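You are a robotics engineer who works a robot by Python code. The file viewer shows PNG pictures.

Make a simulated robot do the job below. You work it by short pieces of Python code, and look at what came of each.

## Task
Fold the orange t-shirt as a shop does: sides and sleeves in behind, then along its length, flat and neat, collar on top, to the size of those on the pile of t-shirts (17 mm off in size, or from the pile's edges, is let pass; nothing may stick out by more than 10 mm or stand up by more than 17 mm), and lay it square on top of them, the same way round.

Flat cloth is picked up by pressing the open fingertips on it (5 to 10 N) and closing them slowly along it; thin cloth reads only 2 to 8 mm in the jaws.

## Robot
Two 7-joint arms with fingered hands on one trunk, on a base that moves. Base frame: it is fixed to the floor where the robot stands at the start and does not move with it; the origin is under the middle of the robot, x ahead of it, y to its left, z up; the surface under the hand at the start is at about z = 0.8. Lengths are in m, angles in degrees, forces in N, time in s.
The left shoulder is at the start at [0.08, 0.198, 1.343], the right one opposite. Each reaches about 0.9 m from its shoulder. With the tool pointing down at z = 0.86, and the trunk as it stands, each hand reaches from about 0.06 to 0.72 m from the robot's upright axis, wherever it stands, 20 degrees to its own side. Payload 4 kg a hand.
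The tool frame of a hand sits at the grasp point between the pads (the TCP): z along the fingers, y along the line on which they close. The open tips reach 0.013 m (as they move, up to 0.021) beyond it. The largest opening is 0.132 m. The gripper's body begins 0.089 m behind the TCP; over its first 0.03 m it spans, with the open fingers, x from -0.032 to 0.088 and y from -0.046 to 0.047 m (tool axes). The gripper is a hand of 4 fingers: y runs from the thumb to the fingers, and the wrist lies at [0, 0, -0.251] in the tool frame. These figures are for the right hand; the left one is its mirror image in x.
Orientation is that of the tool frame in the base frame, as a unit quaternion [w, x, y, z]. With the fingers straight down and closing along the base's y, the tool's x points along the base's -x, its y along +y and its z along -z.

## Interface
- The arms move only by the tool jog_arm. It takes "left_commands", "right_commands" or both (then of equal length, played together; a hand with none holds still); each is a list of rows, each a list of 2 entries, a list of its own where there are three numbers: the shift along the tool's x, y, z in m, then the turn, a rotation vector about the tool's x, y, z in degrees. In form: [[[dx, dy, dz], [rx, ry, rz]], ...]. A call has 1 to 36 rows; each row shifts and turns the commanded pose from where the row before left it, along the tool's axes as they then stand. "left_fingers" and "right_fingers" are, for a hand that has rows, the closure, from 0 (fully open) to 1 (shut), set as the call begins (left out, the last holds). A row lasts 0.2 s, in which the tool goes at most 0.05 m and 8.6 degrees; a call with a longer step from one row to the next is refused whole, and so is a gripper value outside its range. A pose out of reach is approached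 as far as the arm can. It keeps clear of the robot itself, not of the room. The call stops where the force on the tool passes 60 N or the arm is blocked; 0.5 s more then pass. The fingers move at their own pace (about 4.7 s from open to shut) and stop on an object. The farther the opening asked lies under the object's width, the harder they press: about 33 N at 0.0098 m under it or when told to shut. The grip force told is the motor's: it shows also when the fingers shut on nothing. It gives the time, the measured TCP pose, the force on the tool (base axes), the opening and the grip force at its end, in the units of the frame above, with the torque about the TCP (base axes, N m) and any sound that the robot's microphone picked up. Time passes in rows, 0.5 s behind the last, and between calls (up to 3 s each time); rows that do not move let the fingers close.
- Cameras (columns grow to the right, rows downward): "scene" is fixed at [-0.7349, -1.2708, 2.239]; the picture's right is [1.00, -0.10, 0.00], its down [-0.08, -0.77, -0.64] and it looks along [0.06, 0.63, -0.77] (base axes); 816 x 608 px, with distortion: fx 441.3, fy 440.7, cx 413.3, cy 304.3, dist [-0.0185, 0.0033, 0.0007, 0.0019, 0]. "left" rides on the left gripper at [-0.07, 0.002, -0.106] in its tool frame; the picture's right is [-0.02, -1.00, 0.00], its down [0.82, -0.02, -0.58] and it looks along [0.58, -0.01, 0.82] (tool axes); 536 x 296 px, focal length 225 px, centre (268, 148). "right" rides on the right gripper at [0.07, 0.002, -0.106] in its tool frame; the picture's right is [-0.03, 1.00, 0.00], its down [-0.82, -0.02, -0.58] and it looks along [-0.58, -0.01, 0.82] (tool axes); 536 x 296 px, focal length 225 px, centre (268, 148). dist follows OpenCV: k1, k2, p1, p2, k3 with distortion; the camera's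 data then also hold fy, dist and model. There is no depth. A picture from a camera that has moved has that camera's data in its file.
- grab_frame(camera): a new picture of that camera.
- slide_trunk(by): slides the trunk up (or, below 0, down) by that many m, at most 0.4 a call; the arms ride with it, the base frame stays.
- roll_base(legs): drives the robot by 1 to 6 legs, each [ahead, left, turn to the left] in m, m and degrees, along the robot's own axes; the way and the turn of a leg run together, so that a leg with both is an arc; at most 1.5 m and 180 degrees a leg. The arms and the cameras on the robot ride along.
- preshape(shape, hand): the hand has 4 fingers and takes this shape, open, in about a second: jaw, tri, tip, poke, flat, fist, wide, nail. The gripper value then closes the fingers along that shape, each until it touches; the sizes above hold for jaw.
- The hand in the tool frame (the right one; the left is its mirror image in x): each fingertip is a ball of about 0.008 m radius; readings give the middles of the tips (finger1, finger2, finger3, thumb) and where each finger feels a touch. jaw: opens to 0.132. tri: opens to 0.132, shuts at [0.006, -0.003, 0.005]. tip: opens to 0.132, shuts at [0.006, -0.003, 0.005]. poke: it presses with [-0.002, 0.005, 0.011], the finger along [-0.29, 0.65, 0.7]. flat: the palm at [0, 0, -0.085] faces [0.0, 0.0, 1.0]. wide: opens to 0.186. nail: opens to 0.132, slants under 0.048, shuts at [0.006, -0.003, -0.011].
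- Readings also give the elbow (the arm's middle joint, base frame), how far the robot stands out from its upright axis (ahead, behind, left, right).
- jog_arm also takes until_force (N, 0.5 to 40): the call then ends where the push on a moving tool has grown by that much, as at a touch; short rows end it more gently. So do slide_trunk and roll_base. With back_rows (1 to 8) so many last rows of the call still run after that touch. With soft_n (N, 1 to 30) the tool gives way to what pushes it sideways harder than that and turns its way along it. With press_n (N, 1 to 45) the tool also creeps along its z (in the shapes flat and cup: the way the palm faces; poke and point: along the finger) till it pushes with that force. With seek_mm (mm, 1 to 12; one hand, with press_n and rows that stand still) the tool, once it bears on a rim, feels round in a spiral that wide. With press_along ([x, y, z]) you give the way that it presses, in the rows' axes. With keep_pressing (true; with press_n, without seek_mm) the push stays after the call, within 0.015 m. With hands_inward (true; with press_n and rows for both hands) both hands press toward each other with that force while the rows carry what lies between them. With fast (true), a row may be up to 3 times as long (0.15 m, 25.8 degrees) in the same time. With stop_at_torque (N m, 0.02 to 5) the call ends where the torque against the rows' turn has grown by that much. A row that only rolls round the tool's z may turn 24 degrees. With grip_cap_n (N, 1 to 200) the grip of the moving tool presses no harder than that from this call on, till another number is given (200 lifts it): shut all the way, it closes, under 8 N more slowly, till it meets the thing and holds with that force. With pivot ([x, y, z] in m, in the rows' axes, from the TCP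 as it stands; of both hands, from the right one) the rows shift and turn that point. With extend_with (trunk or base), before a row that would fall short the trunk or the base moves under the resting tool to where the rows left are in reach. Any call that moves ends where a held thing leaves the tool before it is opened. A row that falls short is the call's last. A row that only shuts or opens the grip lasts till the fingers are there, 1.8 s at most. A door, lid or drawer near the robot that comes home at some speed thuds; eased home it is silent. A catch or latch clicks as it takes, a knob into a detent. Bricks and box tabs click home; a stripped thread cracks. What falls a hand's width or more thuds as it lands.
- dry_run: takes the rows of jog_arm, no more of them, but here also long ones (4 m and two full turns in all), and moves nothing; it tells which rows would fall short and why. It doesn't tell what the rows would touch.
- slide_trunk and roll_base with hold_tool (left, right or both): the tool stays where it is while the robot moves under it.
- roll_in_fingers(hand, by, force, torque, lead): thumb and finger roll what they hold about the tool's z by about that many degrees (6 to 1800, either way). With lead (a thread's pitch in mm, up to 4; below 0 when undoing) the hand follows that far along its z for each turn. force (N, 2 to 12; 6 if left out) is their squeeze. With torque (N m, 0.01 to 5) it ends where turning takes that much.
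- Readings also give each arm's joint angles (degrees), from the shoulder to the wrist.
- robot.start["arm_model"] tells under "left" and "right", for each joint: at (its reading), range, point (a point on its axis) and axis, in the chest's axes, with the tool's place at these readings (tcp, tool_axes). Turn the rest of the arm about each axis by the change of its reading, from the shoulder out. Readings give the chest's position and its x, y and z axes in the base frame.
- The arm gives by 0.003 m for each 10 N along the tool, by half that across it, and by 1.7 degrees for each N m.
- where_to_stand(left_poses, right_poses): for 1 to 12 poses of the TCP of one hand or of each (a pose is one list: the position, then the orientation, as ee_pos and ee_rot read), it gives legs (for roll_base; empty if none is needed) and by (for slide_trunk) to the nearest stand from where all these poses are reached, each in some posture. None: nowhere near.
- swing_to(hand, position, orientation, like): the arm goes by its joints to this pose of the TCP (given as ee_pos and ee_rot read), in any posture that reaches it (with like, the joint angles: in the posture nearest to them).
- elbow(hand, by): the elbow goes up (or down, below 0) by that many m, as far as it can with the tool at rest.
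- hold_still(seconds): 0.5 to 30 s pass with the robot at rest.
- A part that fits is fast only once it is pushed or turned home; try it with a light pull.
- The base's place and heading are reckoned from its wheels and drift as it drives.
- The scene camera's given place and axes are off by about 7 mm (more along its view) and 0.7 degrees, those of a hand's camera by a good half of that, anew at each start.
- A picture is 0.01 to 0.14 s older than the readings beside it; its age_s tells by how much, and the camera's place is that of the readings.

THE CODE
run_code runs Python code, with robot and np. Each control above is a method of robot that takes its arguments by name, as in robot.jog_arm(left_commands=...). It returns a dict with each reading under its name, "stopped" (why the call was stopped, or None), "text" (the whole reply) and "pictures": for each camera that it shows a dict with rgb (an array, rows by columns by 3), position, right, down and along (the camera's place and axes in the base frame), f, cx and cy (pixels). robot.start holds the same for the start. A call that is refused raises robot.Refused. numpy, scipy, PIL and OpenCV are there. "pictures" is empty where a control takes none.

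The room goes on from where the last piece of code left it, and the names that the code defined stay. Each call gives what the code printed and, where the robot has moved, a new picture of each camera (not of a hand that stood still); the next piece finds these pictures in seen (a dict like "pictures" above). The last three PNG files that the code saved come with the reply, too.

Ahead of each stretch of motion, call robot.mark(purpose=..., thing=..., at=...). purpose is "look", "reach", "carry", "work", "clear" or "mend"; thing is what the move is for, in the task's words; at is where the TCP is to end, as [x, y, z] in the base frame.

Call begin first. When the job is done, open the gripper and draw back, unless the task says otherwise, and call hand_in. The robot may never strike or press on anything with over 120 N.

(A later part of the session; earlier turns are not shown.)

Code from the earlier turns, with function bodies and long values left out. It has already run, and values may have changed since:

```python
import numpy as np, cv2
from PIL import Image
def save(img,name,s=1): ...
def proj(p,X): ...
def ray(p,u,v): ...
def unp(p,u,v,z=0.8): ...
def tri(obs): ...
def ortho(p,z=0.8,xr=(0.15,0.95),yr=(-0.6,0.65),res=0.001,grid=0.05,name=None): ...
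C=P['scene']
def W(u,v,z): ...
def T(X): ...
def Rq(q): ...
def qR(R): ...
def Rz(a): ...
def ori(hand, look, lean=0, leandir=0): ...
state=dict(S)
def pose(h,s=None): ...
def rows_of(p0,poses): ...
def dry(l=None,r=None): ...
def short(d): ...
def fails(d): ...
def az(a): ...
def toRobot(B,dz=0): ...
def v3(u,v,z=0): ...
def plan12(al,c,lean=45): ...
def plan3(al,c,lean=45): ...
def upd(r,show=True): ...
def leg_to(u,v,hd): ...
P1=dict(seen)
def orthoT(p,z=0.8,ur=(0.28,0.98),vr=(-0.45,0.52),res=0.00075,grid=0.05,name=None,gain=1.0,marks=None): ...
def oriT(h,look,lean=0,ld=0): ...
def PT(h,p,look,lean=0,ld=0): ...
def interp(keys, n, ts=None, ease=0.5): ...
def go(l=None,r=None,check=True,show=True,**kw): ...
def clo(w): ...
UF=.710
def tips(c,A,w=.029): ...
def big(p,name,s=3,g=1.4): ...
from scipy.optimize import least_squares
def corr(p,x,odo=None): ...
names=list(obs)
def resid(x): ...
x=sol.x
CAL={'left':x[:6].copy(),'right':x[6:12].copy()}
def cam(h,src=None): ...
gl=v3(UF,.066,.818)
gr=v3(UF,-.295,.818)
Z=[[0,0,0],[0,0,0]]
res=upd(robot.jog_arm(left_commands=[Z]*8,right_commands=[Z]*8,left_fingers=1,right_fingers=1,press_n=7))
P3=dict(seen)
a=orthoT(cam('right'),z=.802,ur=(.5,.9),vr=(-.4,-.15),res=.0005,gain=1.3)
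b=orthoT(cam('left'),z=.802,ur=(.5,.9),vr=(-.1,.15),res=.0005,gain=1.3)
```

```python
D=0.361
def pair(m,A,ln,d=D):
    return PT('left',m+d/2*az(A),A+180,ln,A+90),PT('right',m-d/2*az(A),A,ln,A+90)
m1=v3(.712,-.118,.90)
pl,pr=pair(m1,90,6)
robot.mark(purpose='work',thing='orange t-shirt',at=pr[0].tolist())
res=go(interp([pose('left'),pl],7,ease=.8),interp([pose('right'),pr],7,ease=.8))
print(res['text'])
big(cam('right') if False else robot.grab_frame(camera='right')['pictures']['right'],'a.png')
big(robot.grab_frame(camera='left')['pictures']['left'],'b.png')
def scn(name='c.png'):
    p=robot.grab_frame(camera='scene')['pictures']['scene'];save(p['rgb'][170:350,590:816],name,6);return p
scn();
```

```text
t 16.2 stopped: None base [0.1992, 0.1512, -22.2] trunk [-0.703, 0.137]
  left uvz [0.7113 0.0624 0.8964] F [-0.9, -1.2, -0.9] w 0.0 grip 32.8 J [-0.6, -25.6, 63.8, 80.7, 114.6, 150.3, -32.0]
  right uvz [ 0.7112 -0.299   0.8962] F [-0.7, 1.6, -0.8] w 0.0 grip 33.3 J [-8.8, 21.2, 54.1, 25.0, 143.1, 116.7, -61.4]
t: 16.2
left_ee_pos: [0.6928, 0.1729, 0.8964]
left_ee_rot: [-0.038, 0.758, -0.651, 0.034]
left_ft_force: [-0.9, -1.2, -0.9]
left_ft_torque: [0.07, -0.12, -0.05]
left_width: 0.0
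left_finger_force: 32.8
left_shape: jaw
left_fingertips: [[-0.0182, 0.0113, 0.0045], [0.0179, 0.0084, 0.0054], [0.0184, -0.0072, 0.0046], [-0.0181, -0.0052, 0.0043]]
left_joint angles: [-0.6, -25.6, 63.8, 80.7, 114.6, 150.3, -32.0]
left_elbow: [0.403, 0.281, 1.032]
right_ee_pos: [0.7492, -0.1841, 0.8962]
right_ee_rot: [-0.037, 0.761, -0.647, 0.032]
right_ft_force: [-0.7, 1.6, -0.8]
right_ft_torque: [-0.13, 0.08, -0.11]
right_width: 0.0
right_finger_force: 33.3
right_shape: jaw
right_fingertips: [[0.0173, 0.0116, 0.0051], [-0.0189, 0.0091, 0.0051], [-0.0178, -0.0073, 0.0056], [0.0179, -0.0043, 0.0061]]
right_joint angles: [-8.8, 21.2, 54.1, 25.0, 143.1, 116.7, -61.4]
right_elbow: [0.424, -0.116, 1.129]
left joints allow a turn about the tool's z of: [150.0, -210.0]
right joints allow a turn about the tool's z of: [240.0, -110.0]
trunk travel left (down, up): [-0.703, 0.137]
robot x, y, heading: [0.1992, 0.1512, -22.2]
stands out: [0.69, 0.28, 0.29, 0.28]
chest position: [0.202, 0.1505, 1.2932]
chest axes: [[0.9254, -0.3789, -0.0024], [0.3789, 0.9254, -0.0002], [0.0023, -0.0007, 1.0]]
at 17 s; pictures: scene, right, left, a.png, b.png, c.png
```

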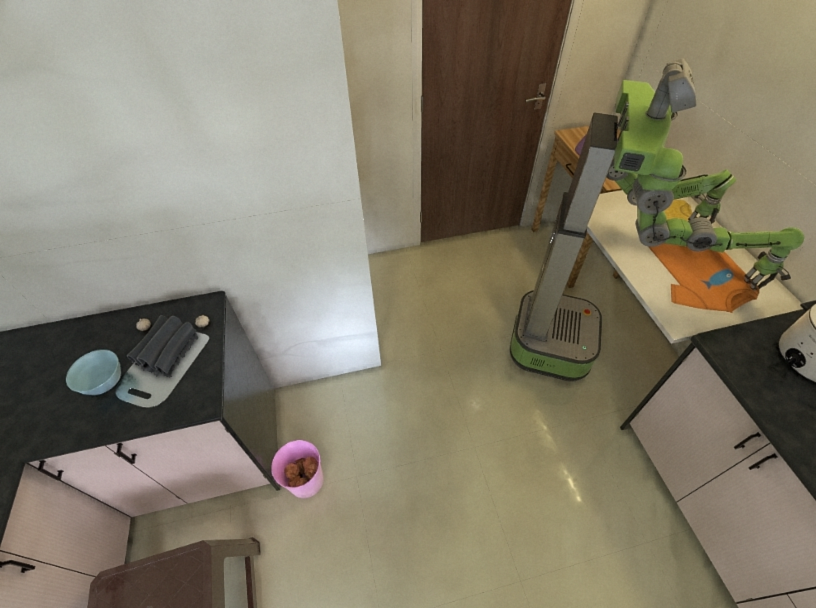

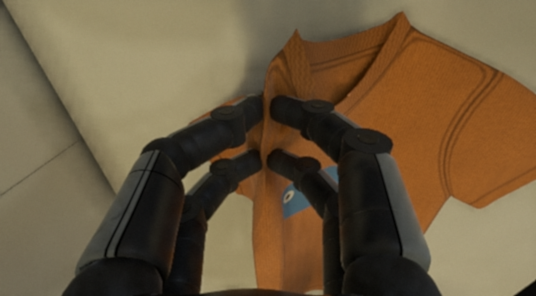

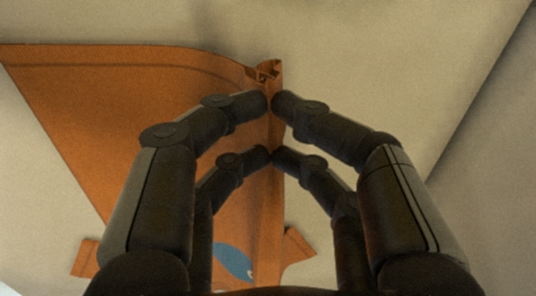

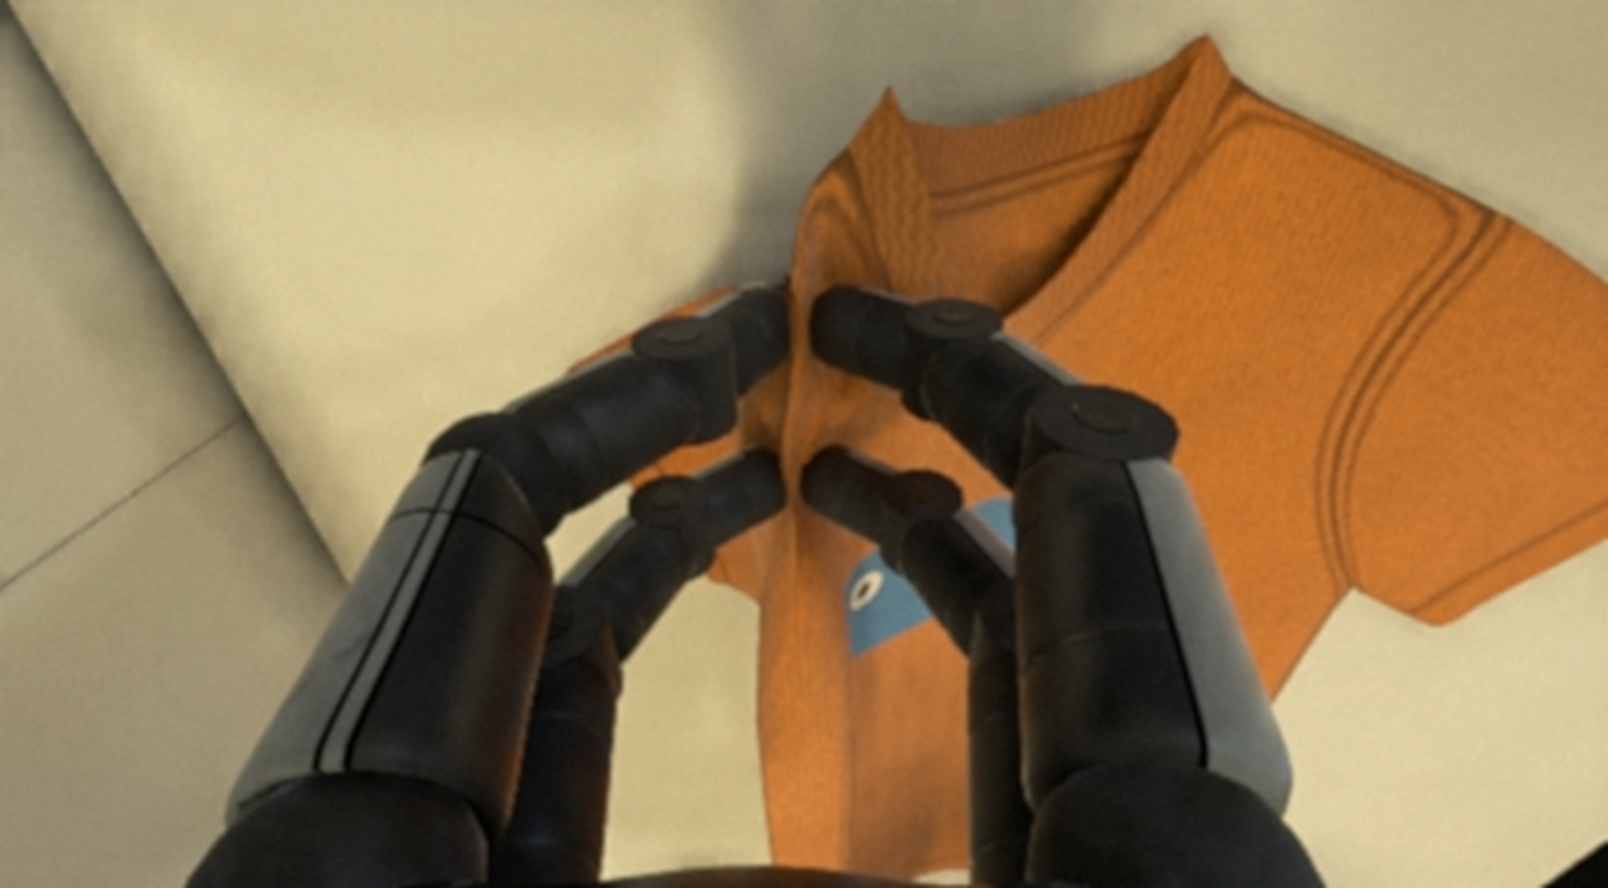

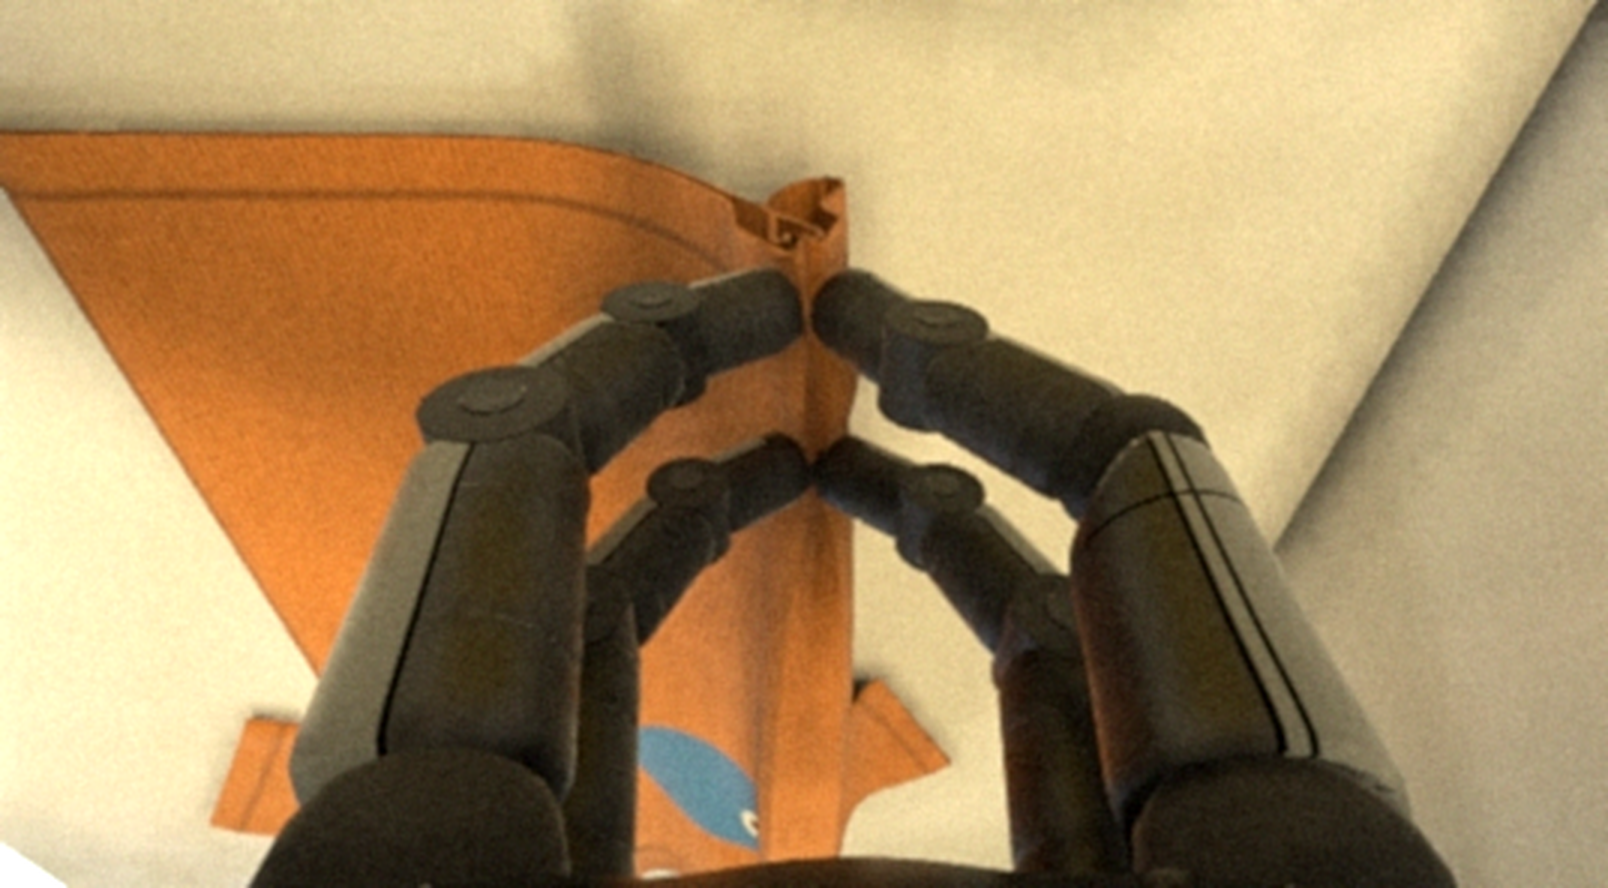

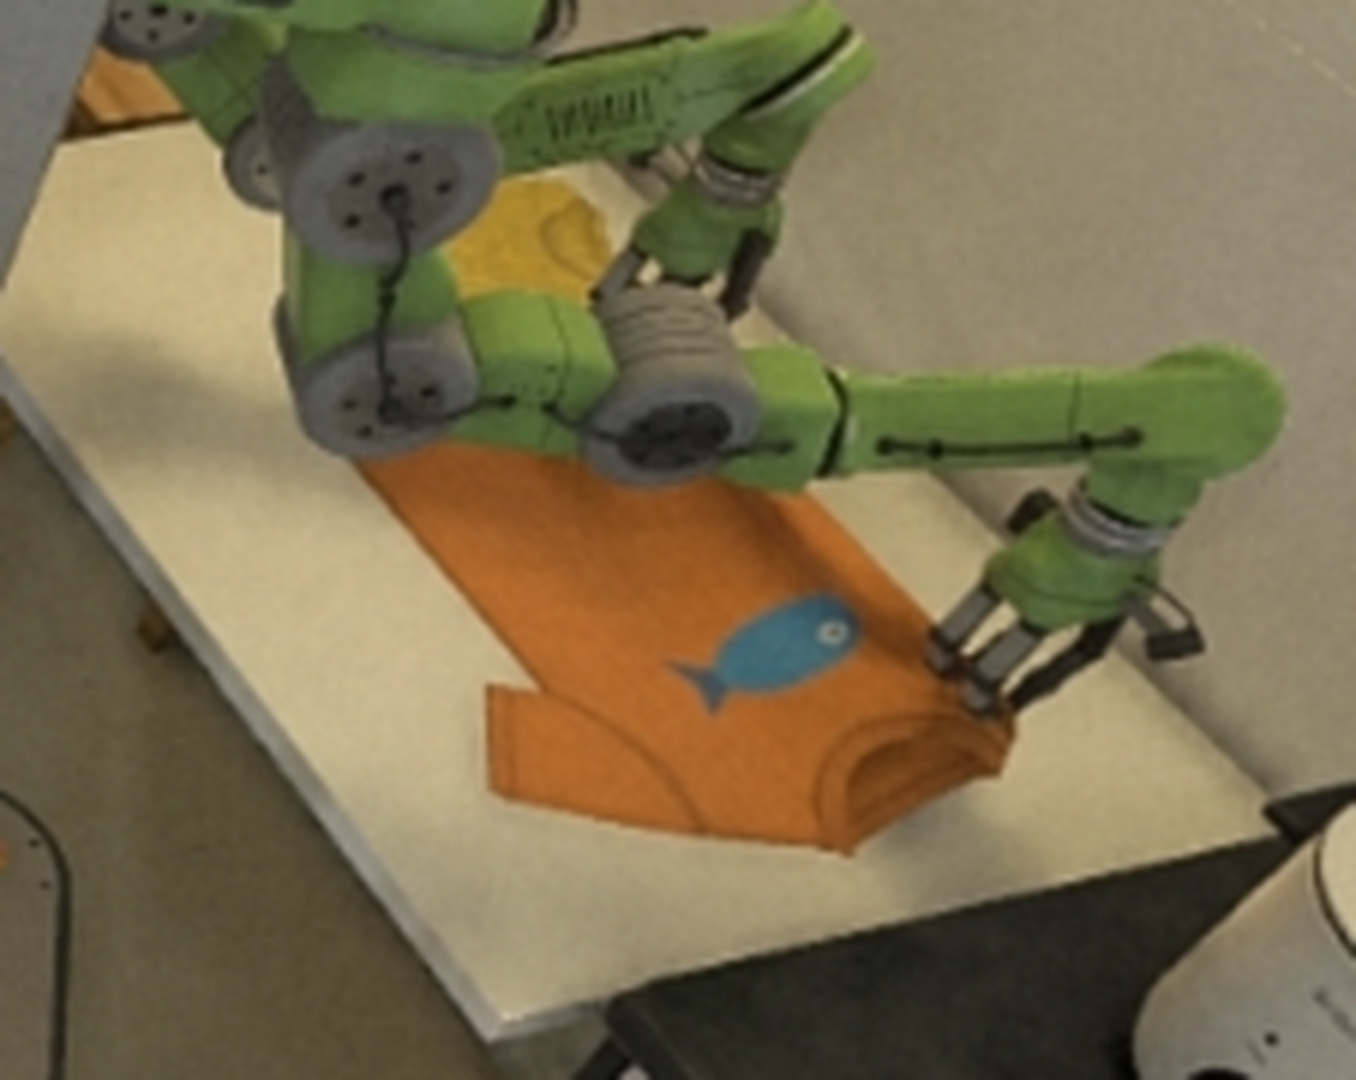

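```python
AL=42; c0=v3(.55,-.105); a=az(AL); n=az(AL-90)
mf=c0+.015*a-.08*n+v3(0,0,.822)
mt=mf+.345*n; mt[2]=1.165
def split(pp): return [p[0] for p in pp],[p[1] for p in pp]
def liftpath(N=20):
    s=np.linspace(0,1,N+1)[1:]; s=.4*s+.6*(.5-.5*np.cos(np.pi*s)); out=[]
    for t in s:
        hz=1-(1-t)**1.5; hh=t**1.3
        m=m1+(mt-m1)*np.array([hh,hh,hz]); out.append(pair(m,90+(AL-90)*hh,6+32*hz))
    return split(out)
def laypath(N=22,end=1.0):
    s=np.linspace(0,1,N+1)[1:]; s=(.5*s+.5*(.5-.5*np.cos(np.pi*s)))*end; out=[]
    for t in s:
        m=mt+(mf-mt)*t; out.append(pair(m,AL,np.interp(t,[0,.4,.75,1],[38,33,26,24])))
    return split(out)
l1,r1=liftpath(12);l2,r2=laypath(14)
print(short(dry(l1+l2,r1+r2)))
print([T(p[0]).round(3) for p in (l1[-1],r1[-1],l2[-1],r2[-1])])
print('left cam u max',max(T(p+Q@np.array([-.09,s_,-.106]))[0] for p,Q in l1 for s_ in(-.025,.025)), 'fingers',max(T(p+Q@np.array([x_,s_,-.03]))[0] for p,Q in l1 for s_ in(-.06,.06) for x_ in(-.03,.03)))
print('cooker',T(unp(P1['right'],655/3,850/3,.83)),T(unp(P1['right'],520/3,752/3,.83)))
```

```text
left hand would fall short: row 26 (row 26: the arm would meet the robot's body; short by 0.012 m and 0.0 degrees; another posture of the arm reaches the last pose; with extend_with the robot looks for a place from which the rows are in reach)
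[array([ 0.873, -0.171,  1.165]), array([ 0.604, -0.413,  1.165]), array([0.642, 0.085, 0.822]), array([ 0.373, -0.156,  0.822])]
left cam u max 0.9090019699459243 fingers 0.9141769575440465
cooker [ 0.84235943 -0.60737511  0.83      ] [ 0.67107153 -0.59188028  0.83      ]
at 17 s; pictures: scene
```

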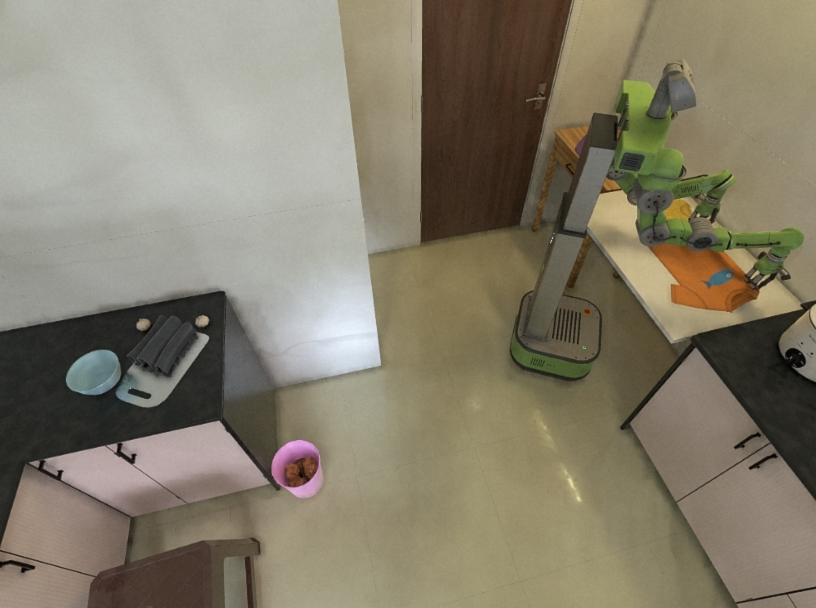

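```python
def setplan(al,c):
    global AL,c0,a,n,mf,mt
    AL=al;c0=v3(*c);a=az(AL);n=az(AL-90);mf=c0+.015*a-.08*n+v3(0,0,.822);mt=mf+.345*n;mt[2]=1.165
def laypath(N=22,end=1.0,LN=(38,33,26,24)):
    s=np.linspace(0,1,N+1)[1:]; s=(.5*s+.5*(.5-.5*np.cos(np.pi*s)))*end; out=[]
    for t in s:
        m=mt+(mf-mt)*t; out.append(pair(m,AL,np.interp(t,[0,.4,.75,1],LN)))
    return split(out)
for al,c in [(42,(.55,-.105)),(40,(.555,-.11)),(38,(.56,-.11)),(45,(.55,-.115))]:
  for LN in [(38,33,26,24),(38,30,22,18),(38,36,30,27)]:
    setplan(al,c);l1,r1=liftpath(12);l2,r2=laypath(14,LN=LN)
    l3,r3=split([pair(mf-k*n+v3(0,0,z),AL,LN[-1]) for k,z in((.01,0),(.02,.005),(.03,.02),(.03,.06))])
    print(al,c,LN,fails(dry(l1+l2+l3,r1+r2+r3)))
```

```text
42 (0.55, -0.105) (38, 33, 26, 24) {'left': ([26, 27], "row 26: the arm would meet the robot's body")}
42 (0.55, -0.105) (38, 30, 22, 18) {}
42 (0.55, -0.105) (38, 36, 30, 27) {'left': ([25, 26, 27], "row 25: the arm would meet the robot's body")}
40 (0.555, -0.11) (38, 33, 26, 24) {'left': ([27], "row 27: the arm would meet the robot's body")}
40 (0.555, -0.11) (38, 30, 22, 18) {}
40 (0.555, -0.11) (38, 36, 30, 27) {'left': ([26, 27], "row 26: the arm would meet the robot's body")}
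38 (0.56, -0.11) (38, 33, 26, 24) {}
38 (0.56, -0.11) (38, 30, 22, 18) {}
38 (0.56, -0.11) (38, 36, 30, 27) {'left': ([29], "row 29: the arm would meet the robot's body")}
45 (0.55, -0.115) (38, 33, 26, 24) {'left': ([29], "row 29: the arm would meet the robot's body")}
45 (0.55, -0.115) (38, 30, 22, 18) {}
45 (0.55, -0.115) (38, 36, 30, 27) {'left': ([27, 28], "row 27: the arm would meet the robot's body")}
at 17 s; pictures: scene
```

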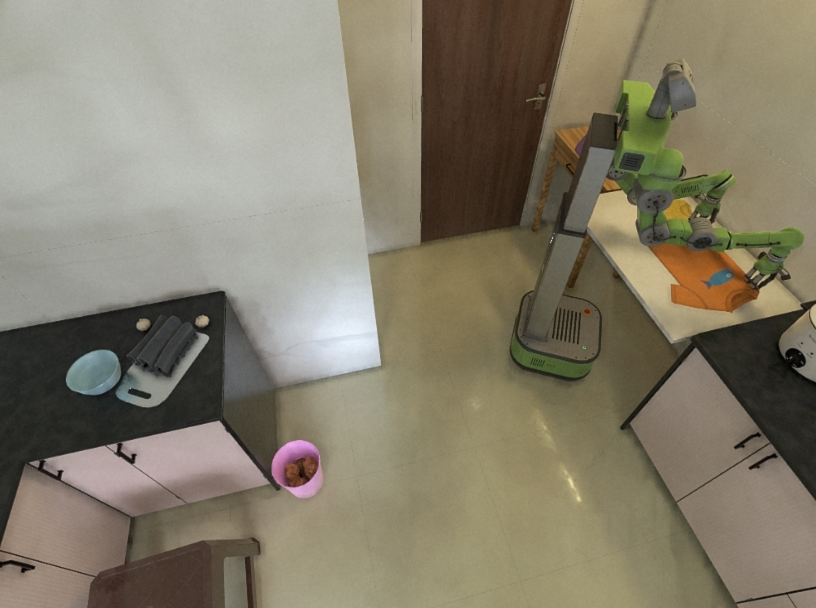

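```python
setplan(40,(.555,-.108));LN=(38,30,23,20)
l1,r1=liftpath(20)
robot.mark(purpose='work',thing='orange t-shirt',at=r1[-1][0].tolist())
res=go(l1,r1)
def shots(g=1.4):
    o={h:robot.grab_frame(camera=h)['pictures'][h] for h in('left','right')}
    big(o['right'],'a.png',g=g);big(o['left'],'b.png',g=g);o['scene']=scn();return o
P4=shots()
```

```text
t 21.7 stopped: None base [0.1992, 0.1512, -22.2] trunk [-0.703, 0.137]
  left uvz [ 0.8765 -0.1853  1.1632] F [-1.0, -0.5, 2.7] w 0.0 grip 32.8 J [-8.0, 30.4, 53.8, 52.1, 144.0, 122.3, -49.8]
  right uvz [ 0.5985 -0.4164  1.1644] F [-2.1, -0.8, -0.6] w 0.0 grip 33.0 J [2.1, -3.5, 86.9, 59.9, 118.9, 135.3, -40.1]
at 23 s; pictures: scene, right, left, a.png, b.png, c.png
```

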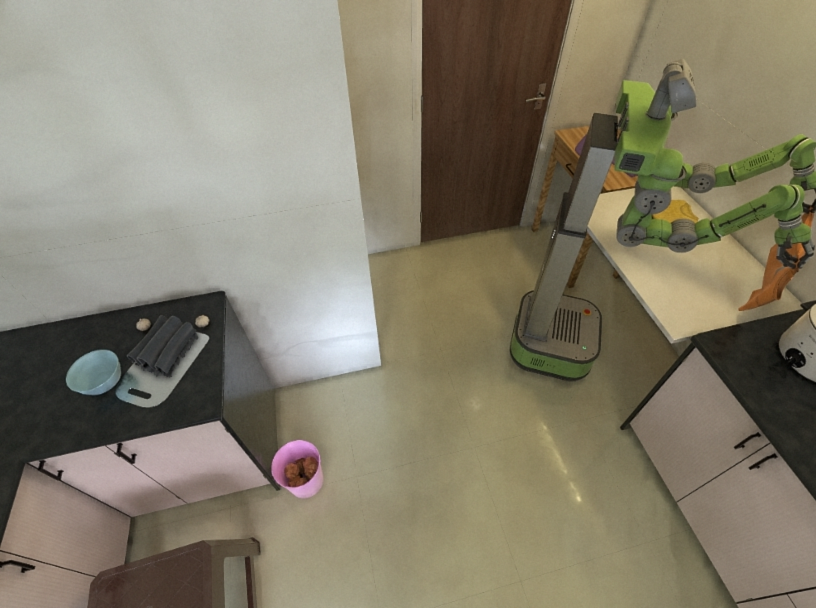

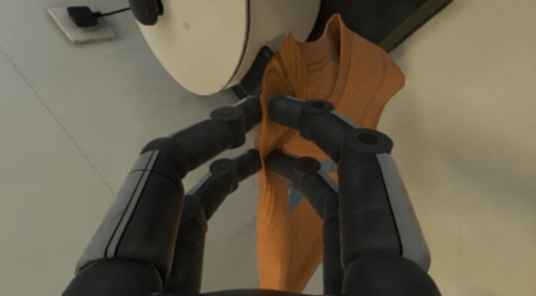

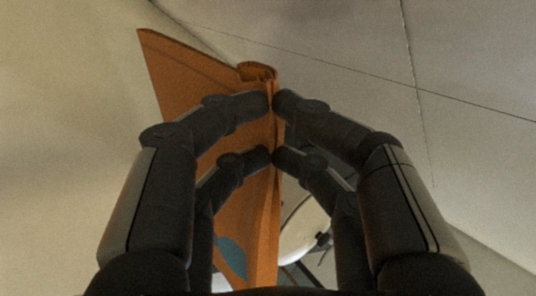

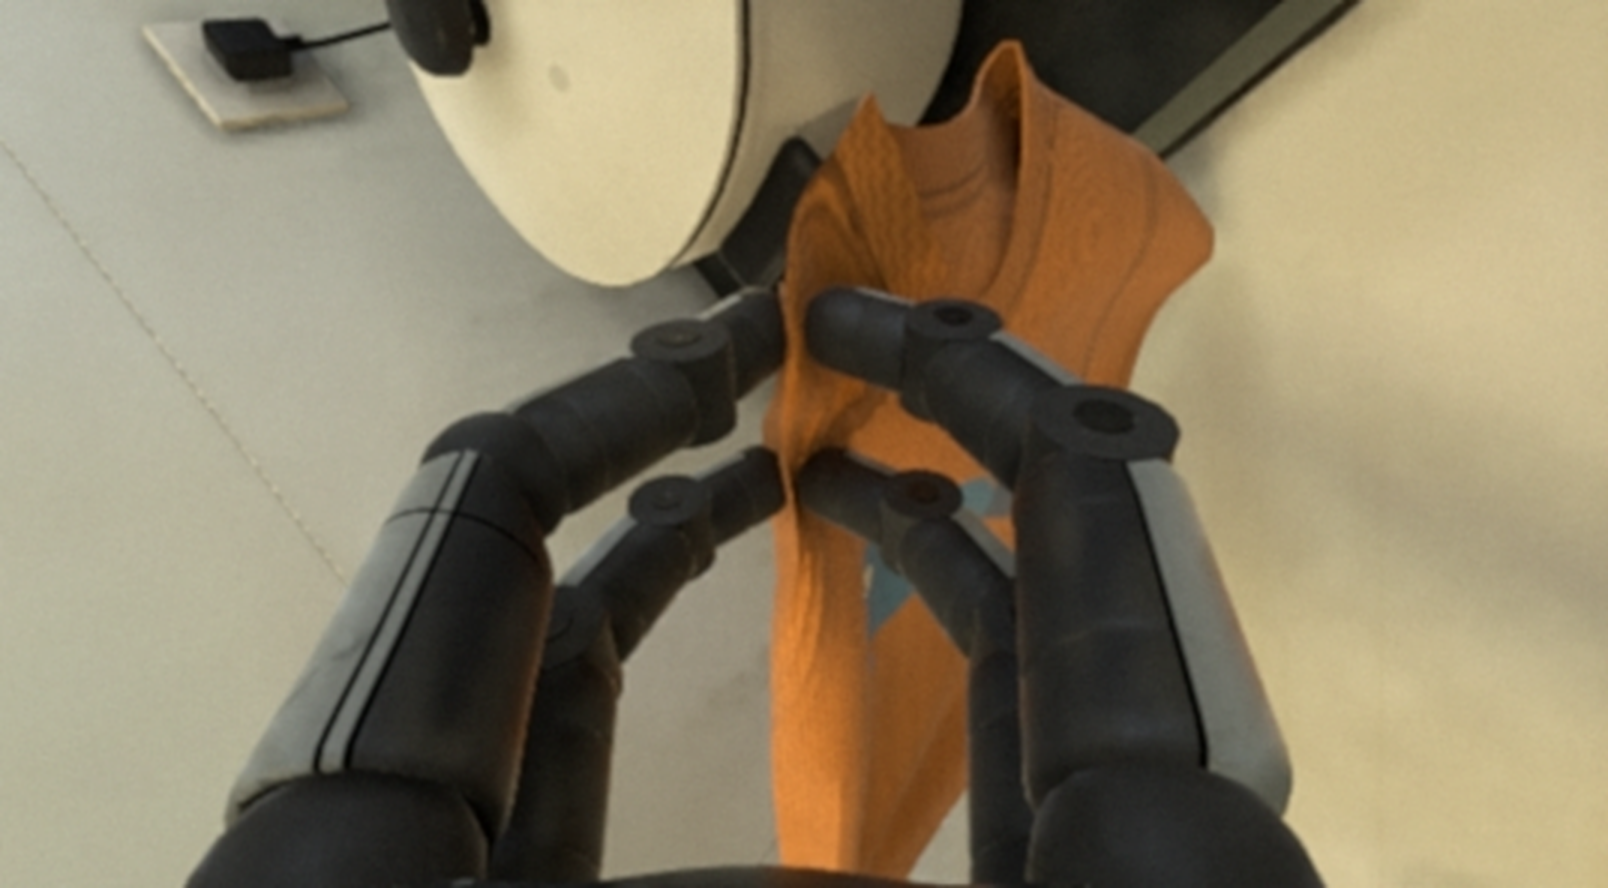

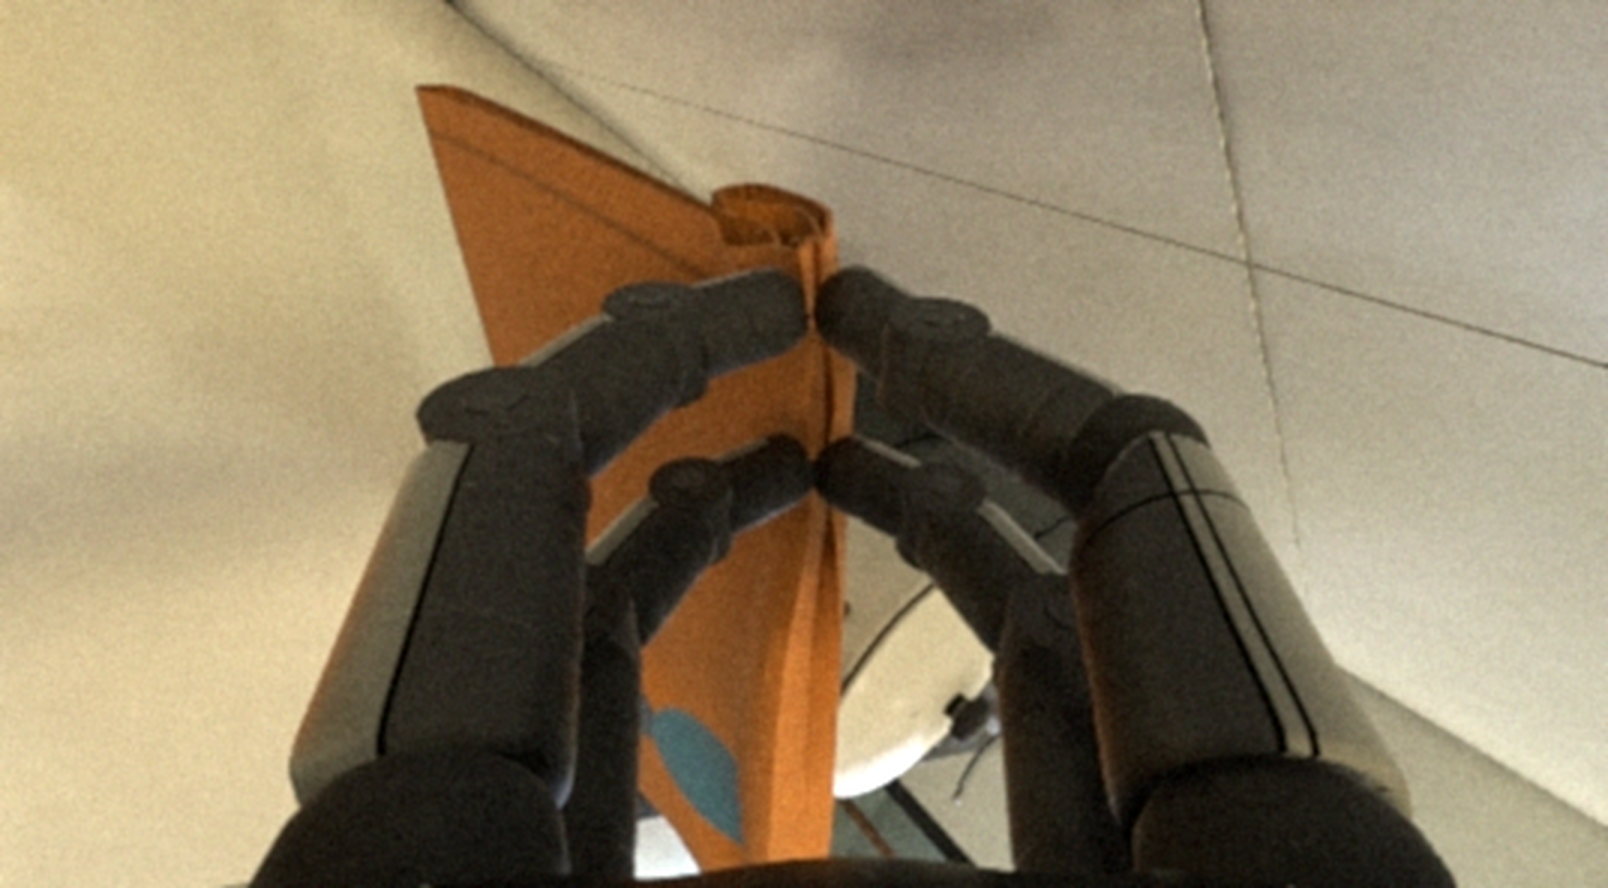

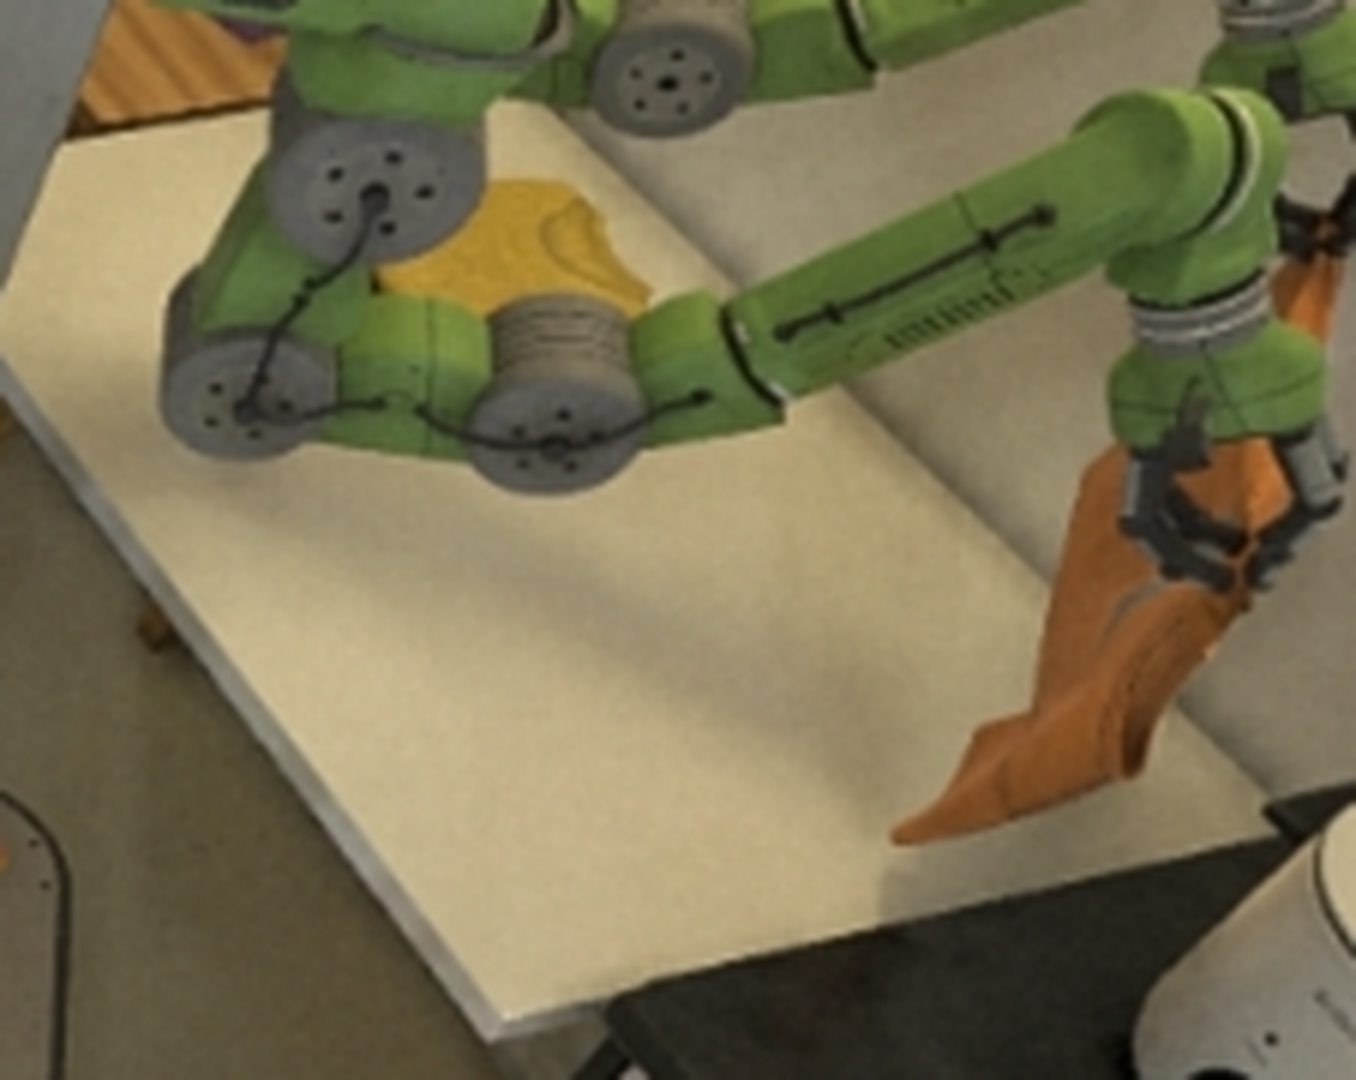

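```python
def laypose(t):
    m=mt+(mf-mt)*t; m[2]=np.interp(t,[0,.06,.33,1],[1.165,1.145,1.068,.825])
    return pair(m,AL,np.interp(t,[0,.4,.75,1],LN))
def easeS(N,e=.5):
    s=np.linspace(0,1,N+1)[1:]; return (1-e)*s+e*(.5-.5*np.cos(np.pi*s))
l2,r2=split([laypose(.5*t) for t in easeS(13)])
robot.mark(purpose='work',thing='orange t-shirt',at=laypose(1)[1][0].tolist())
res=go(l2,r2)
P5=shots()
```

```text
t 25.8 stopped: None base [0.1992, 0.1512, -22.2] trunk [-0.703, 0.137]
  left uvz [ 0.763  -0.0527  1.0076] F [0.7, -0.7, 3.8] w 0.0 grip 33.5 J [-3.7, -15.9, 68.6, 78.7, 139.3, 131.9, -59.5]
  right uvz [ 0.4882 -0.2858  1.0055] F [-1.8, -0.4, -0.8] w 0.0 grip 32.7 J [-6.8, -44.8, 75.6, 102.2, 116.9, 135.7, -31.6]
at 29 s; pictures: scene, right, left, a.png, b.png, c.png
```

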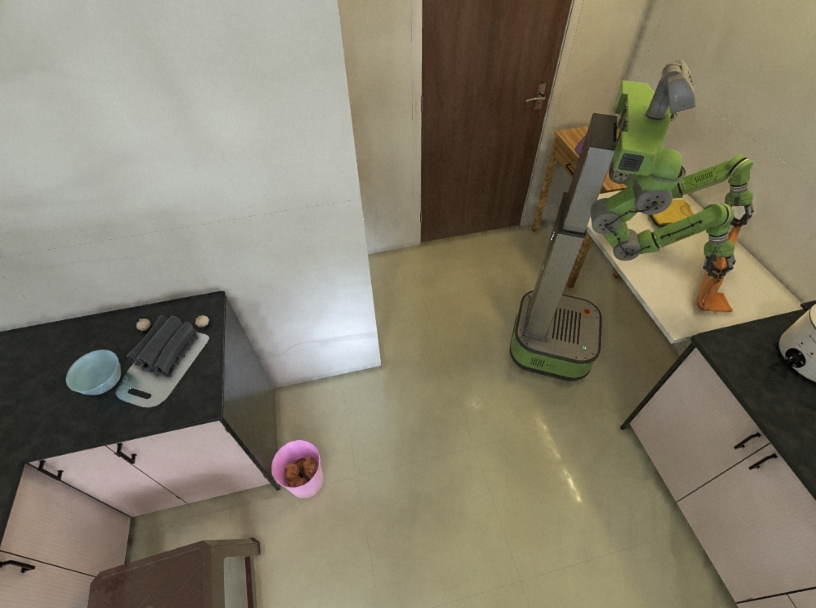

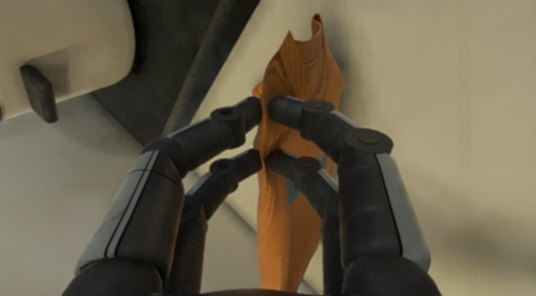

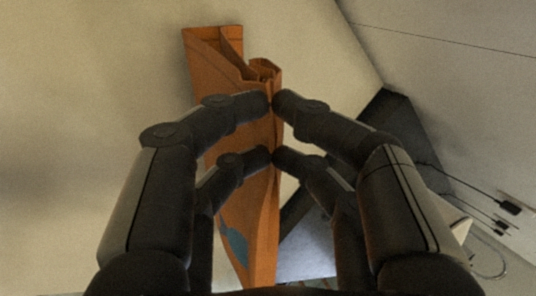

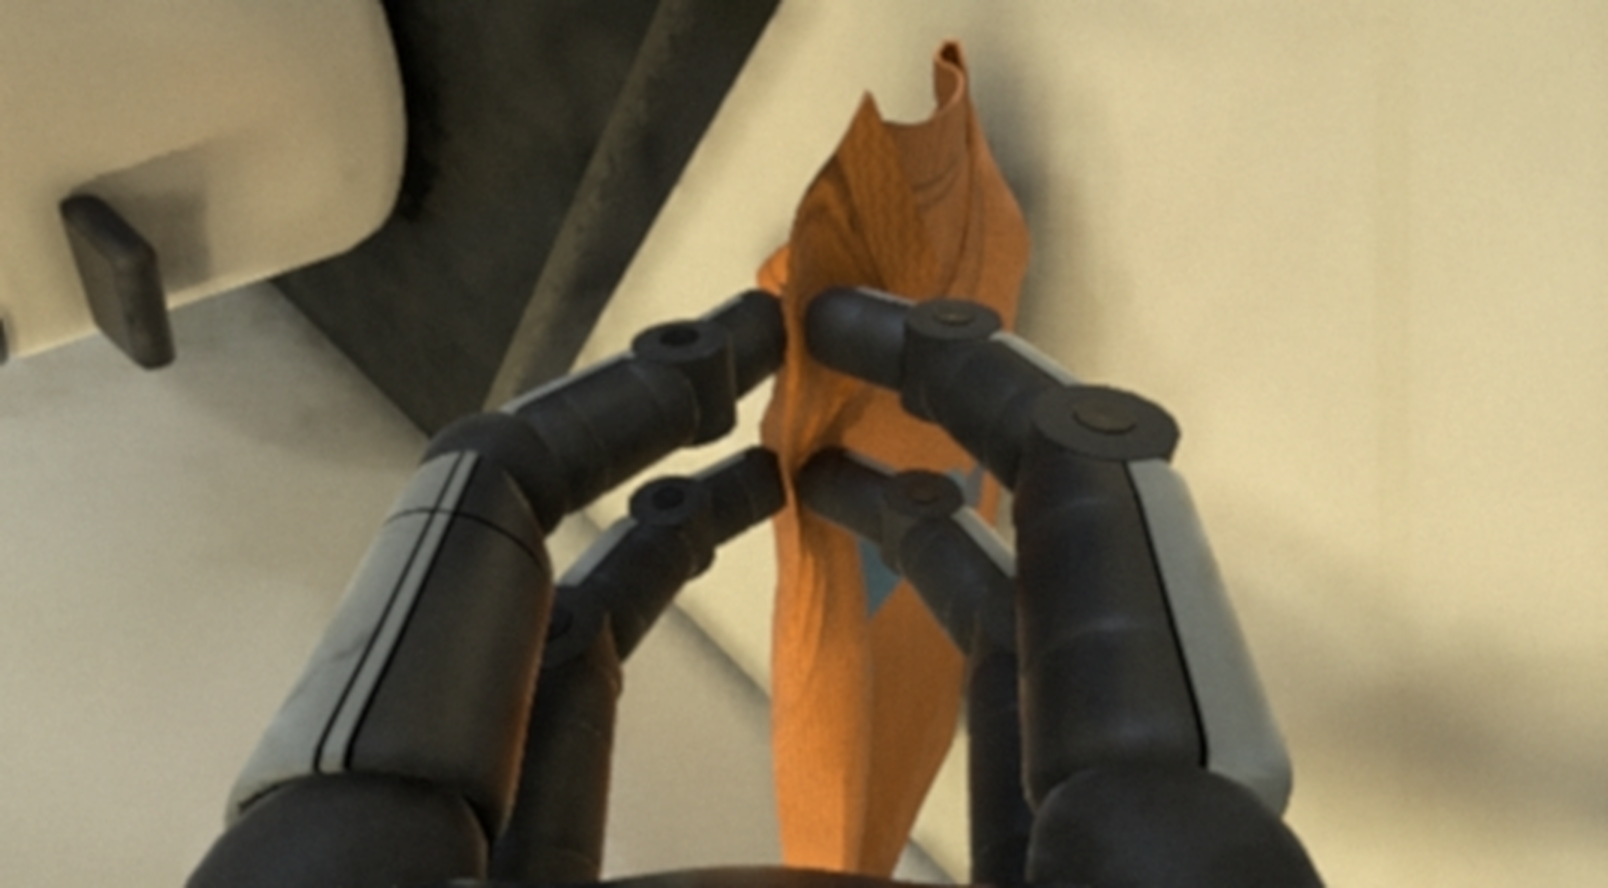

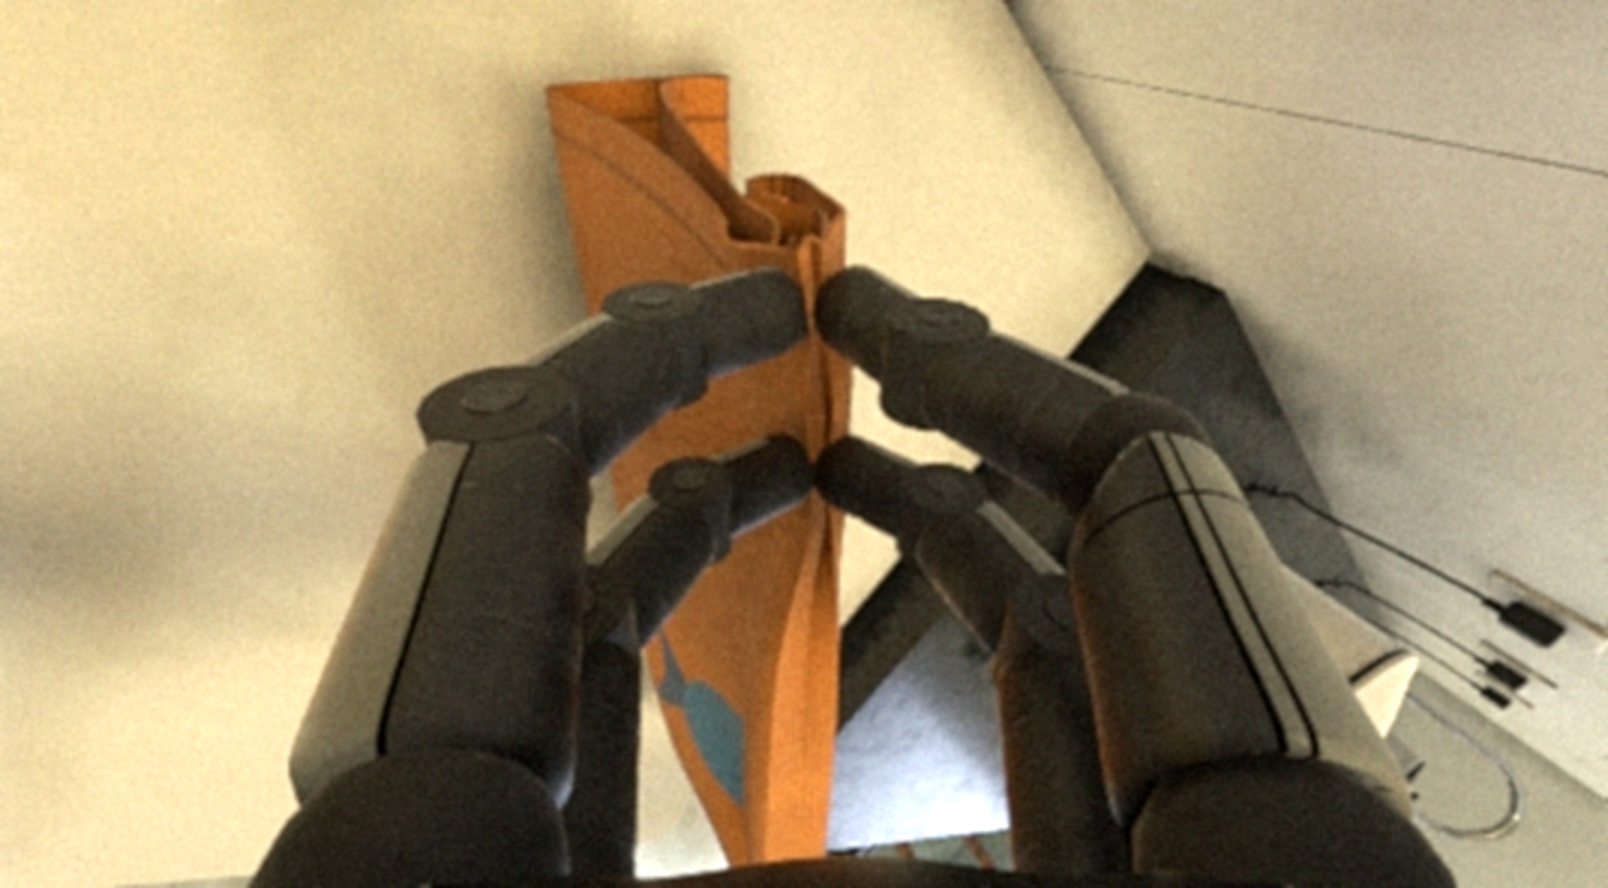

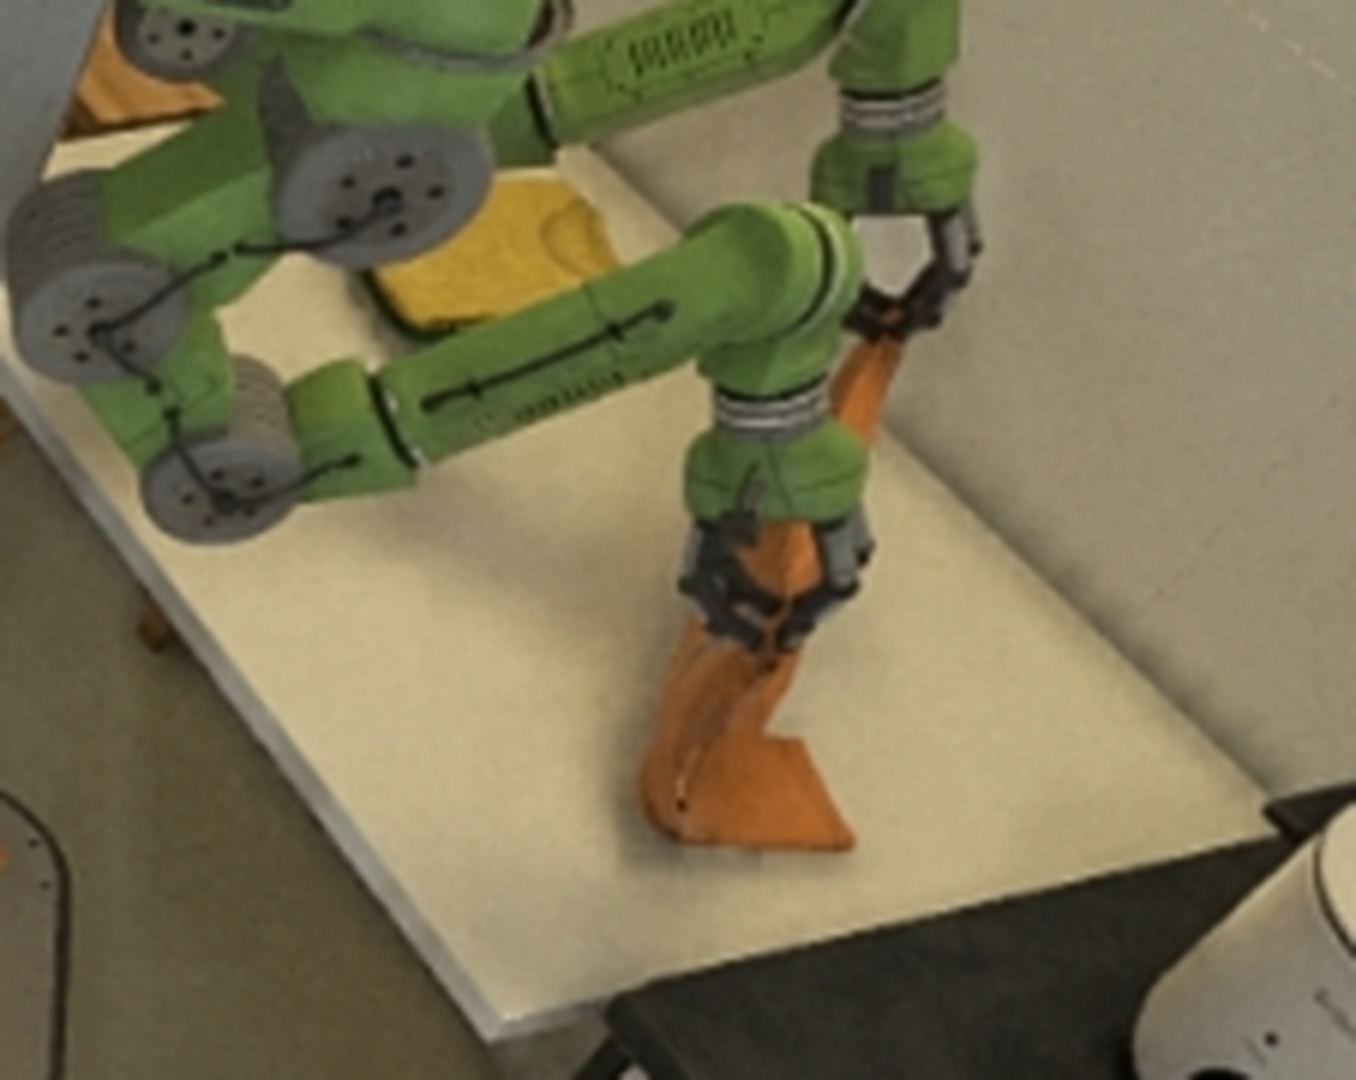

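```python
LM={k:v3(*xy,.802) for k,xy in zip(names,x[16:].reshape(-1,2))}
sobs={'sl_near_top':(502,770),'sl_near_bot':(500,680),'neck_near':(803,824),'neck_far':(917,798),'sl_far_bot':(906,594),'eye':(776,667),'tbl':(568,950),'pit_near':(553,686),'pit_far':(879,617)}
pts=[(LM[k],np.array([560+u/5,150+v/5])) for k,(u,v) in sobs.items()]+[(LM['hem_near'],np.array([620+149/9,170+690/9]))]
f=lambda y:np.r_[np.concatenate([(proj(corr(C,y),X)-uv)/.4 for X,uv in pts]),y[:3]/.01,y[3:]/.012]
s2=least_squares(f,np.zeros(6));CAL['scene']=s2.x;print(s2.x.round(4),np.sqrt(np.mean(s2.fun**2)))
def AN(X):
    d=T(X)-c0; return np.array([d@a,d@n,X[2]]).round(4)
sc=cam('scene',P5)
for nm,(u,v) in {'tip':(852,848),'slbot':(803,738),'pit':(765,735)}.items(): print(nm,AN(unp(sc,590+u/6,170+v/6,.803)))
lc=cam('left',P5)
for nm,(u,v) in {'hem corner':(728,74),'front':(548,88)}.items(): print(nm,AN(unp(lc,u/3,v/3,.803)))
print(AN(np.array(state['left_ee_pos'])),AN(np.array(state['right_ee_pos'])))
```

```text
[ 0.0163 -0.0108  0.0047 -0.0022 -0.0197 -0.0017] 0.9929210249045487
tip [-0.105   0.2277  0.803 ]
slbot [-0.018   0.1774  0.803 ]
pit [-0.0307  0.1547  0.803 ]
hem corner [0.2257 0.1572 0.803 ]
front [0.2229 0.0841 0.803 ]
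[0.1949 0.0914 1.0076] [-0.1655  0.0933  1.0055]
at 29 s; pictures: none, as the robot has not moved
```

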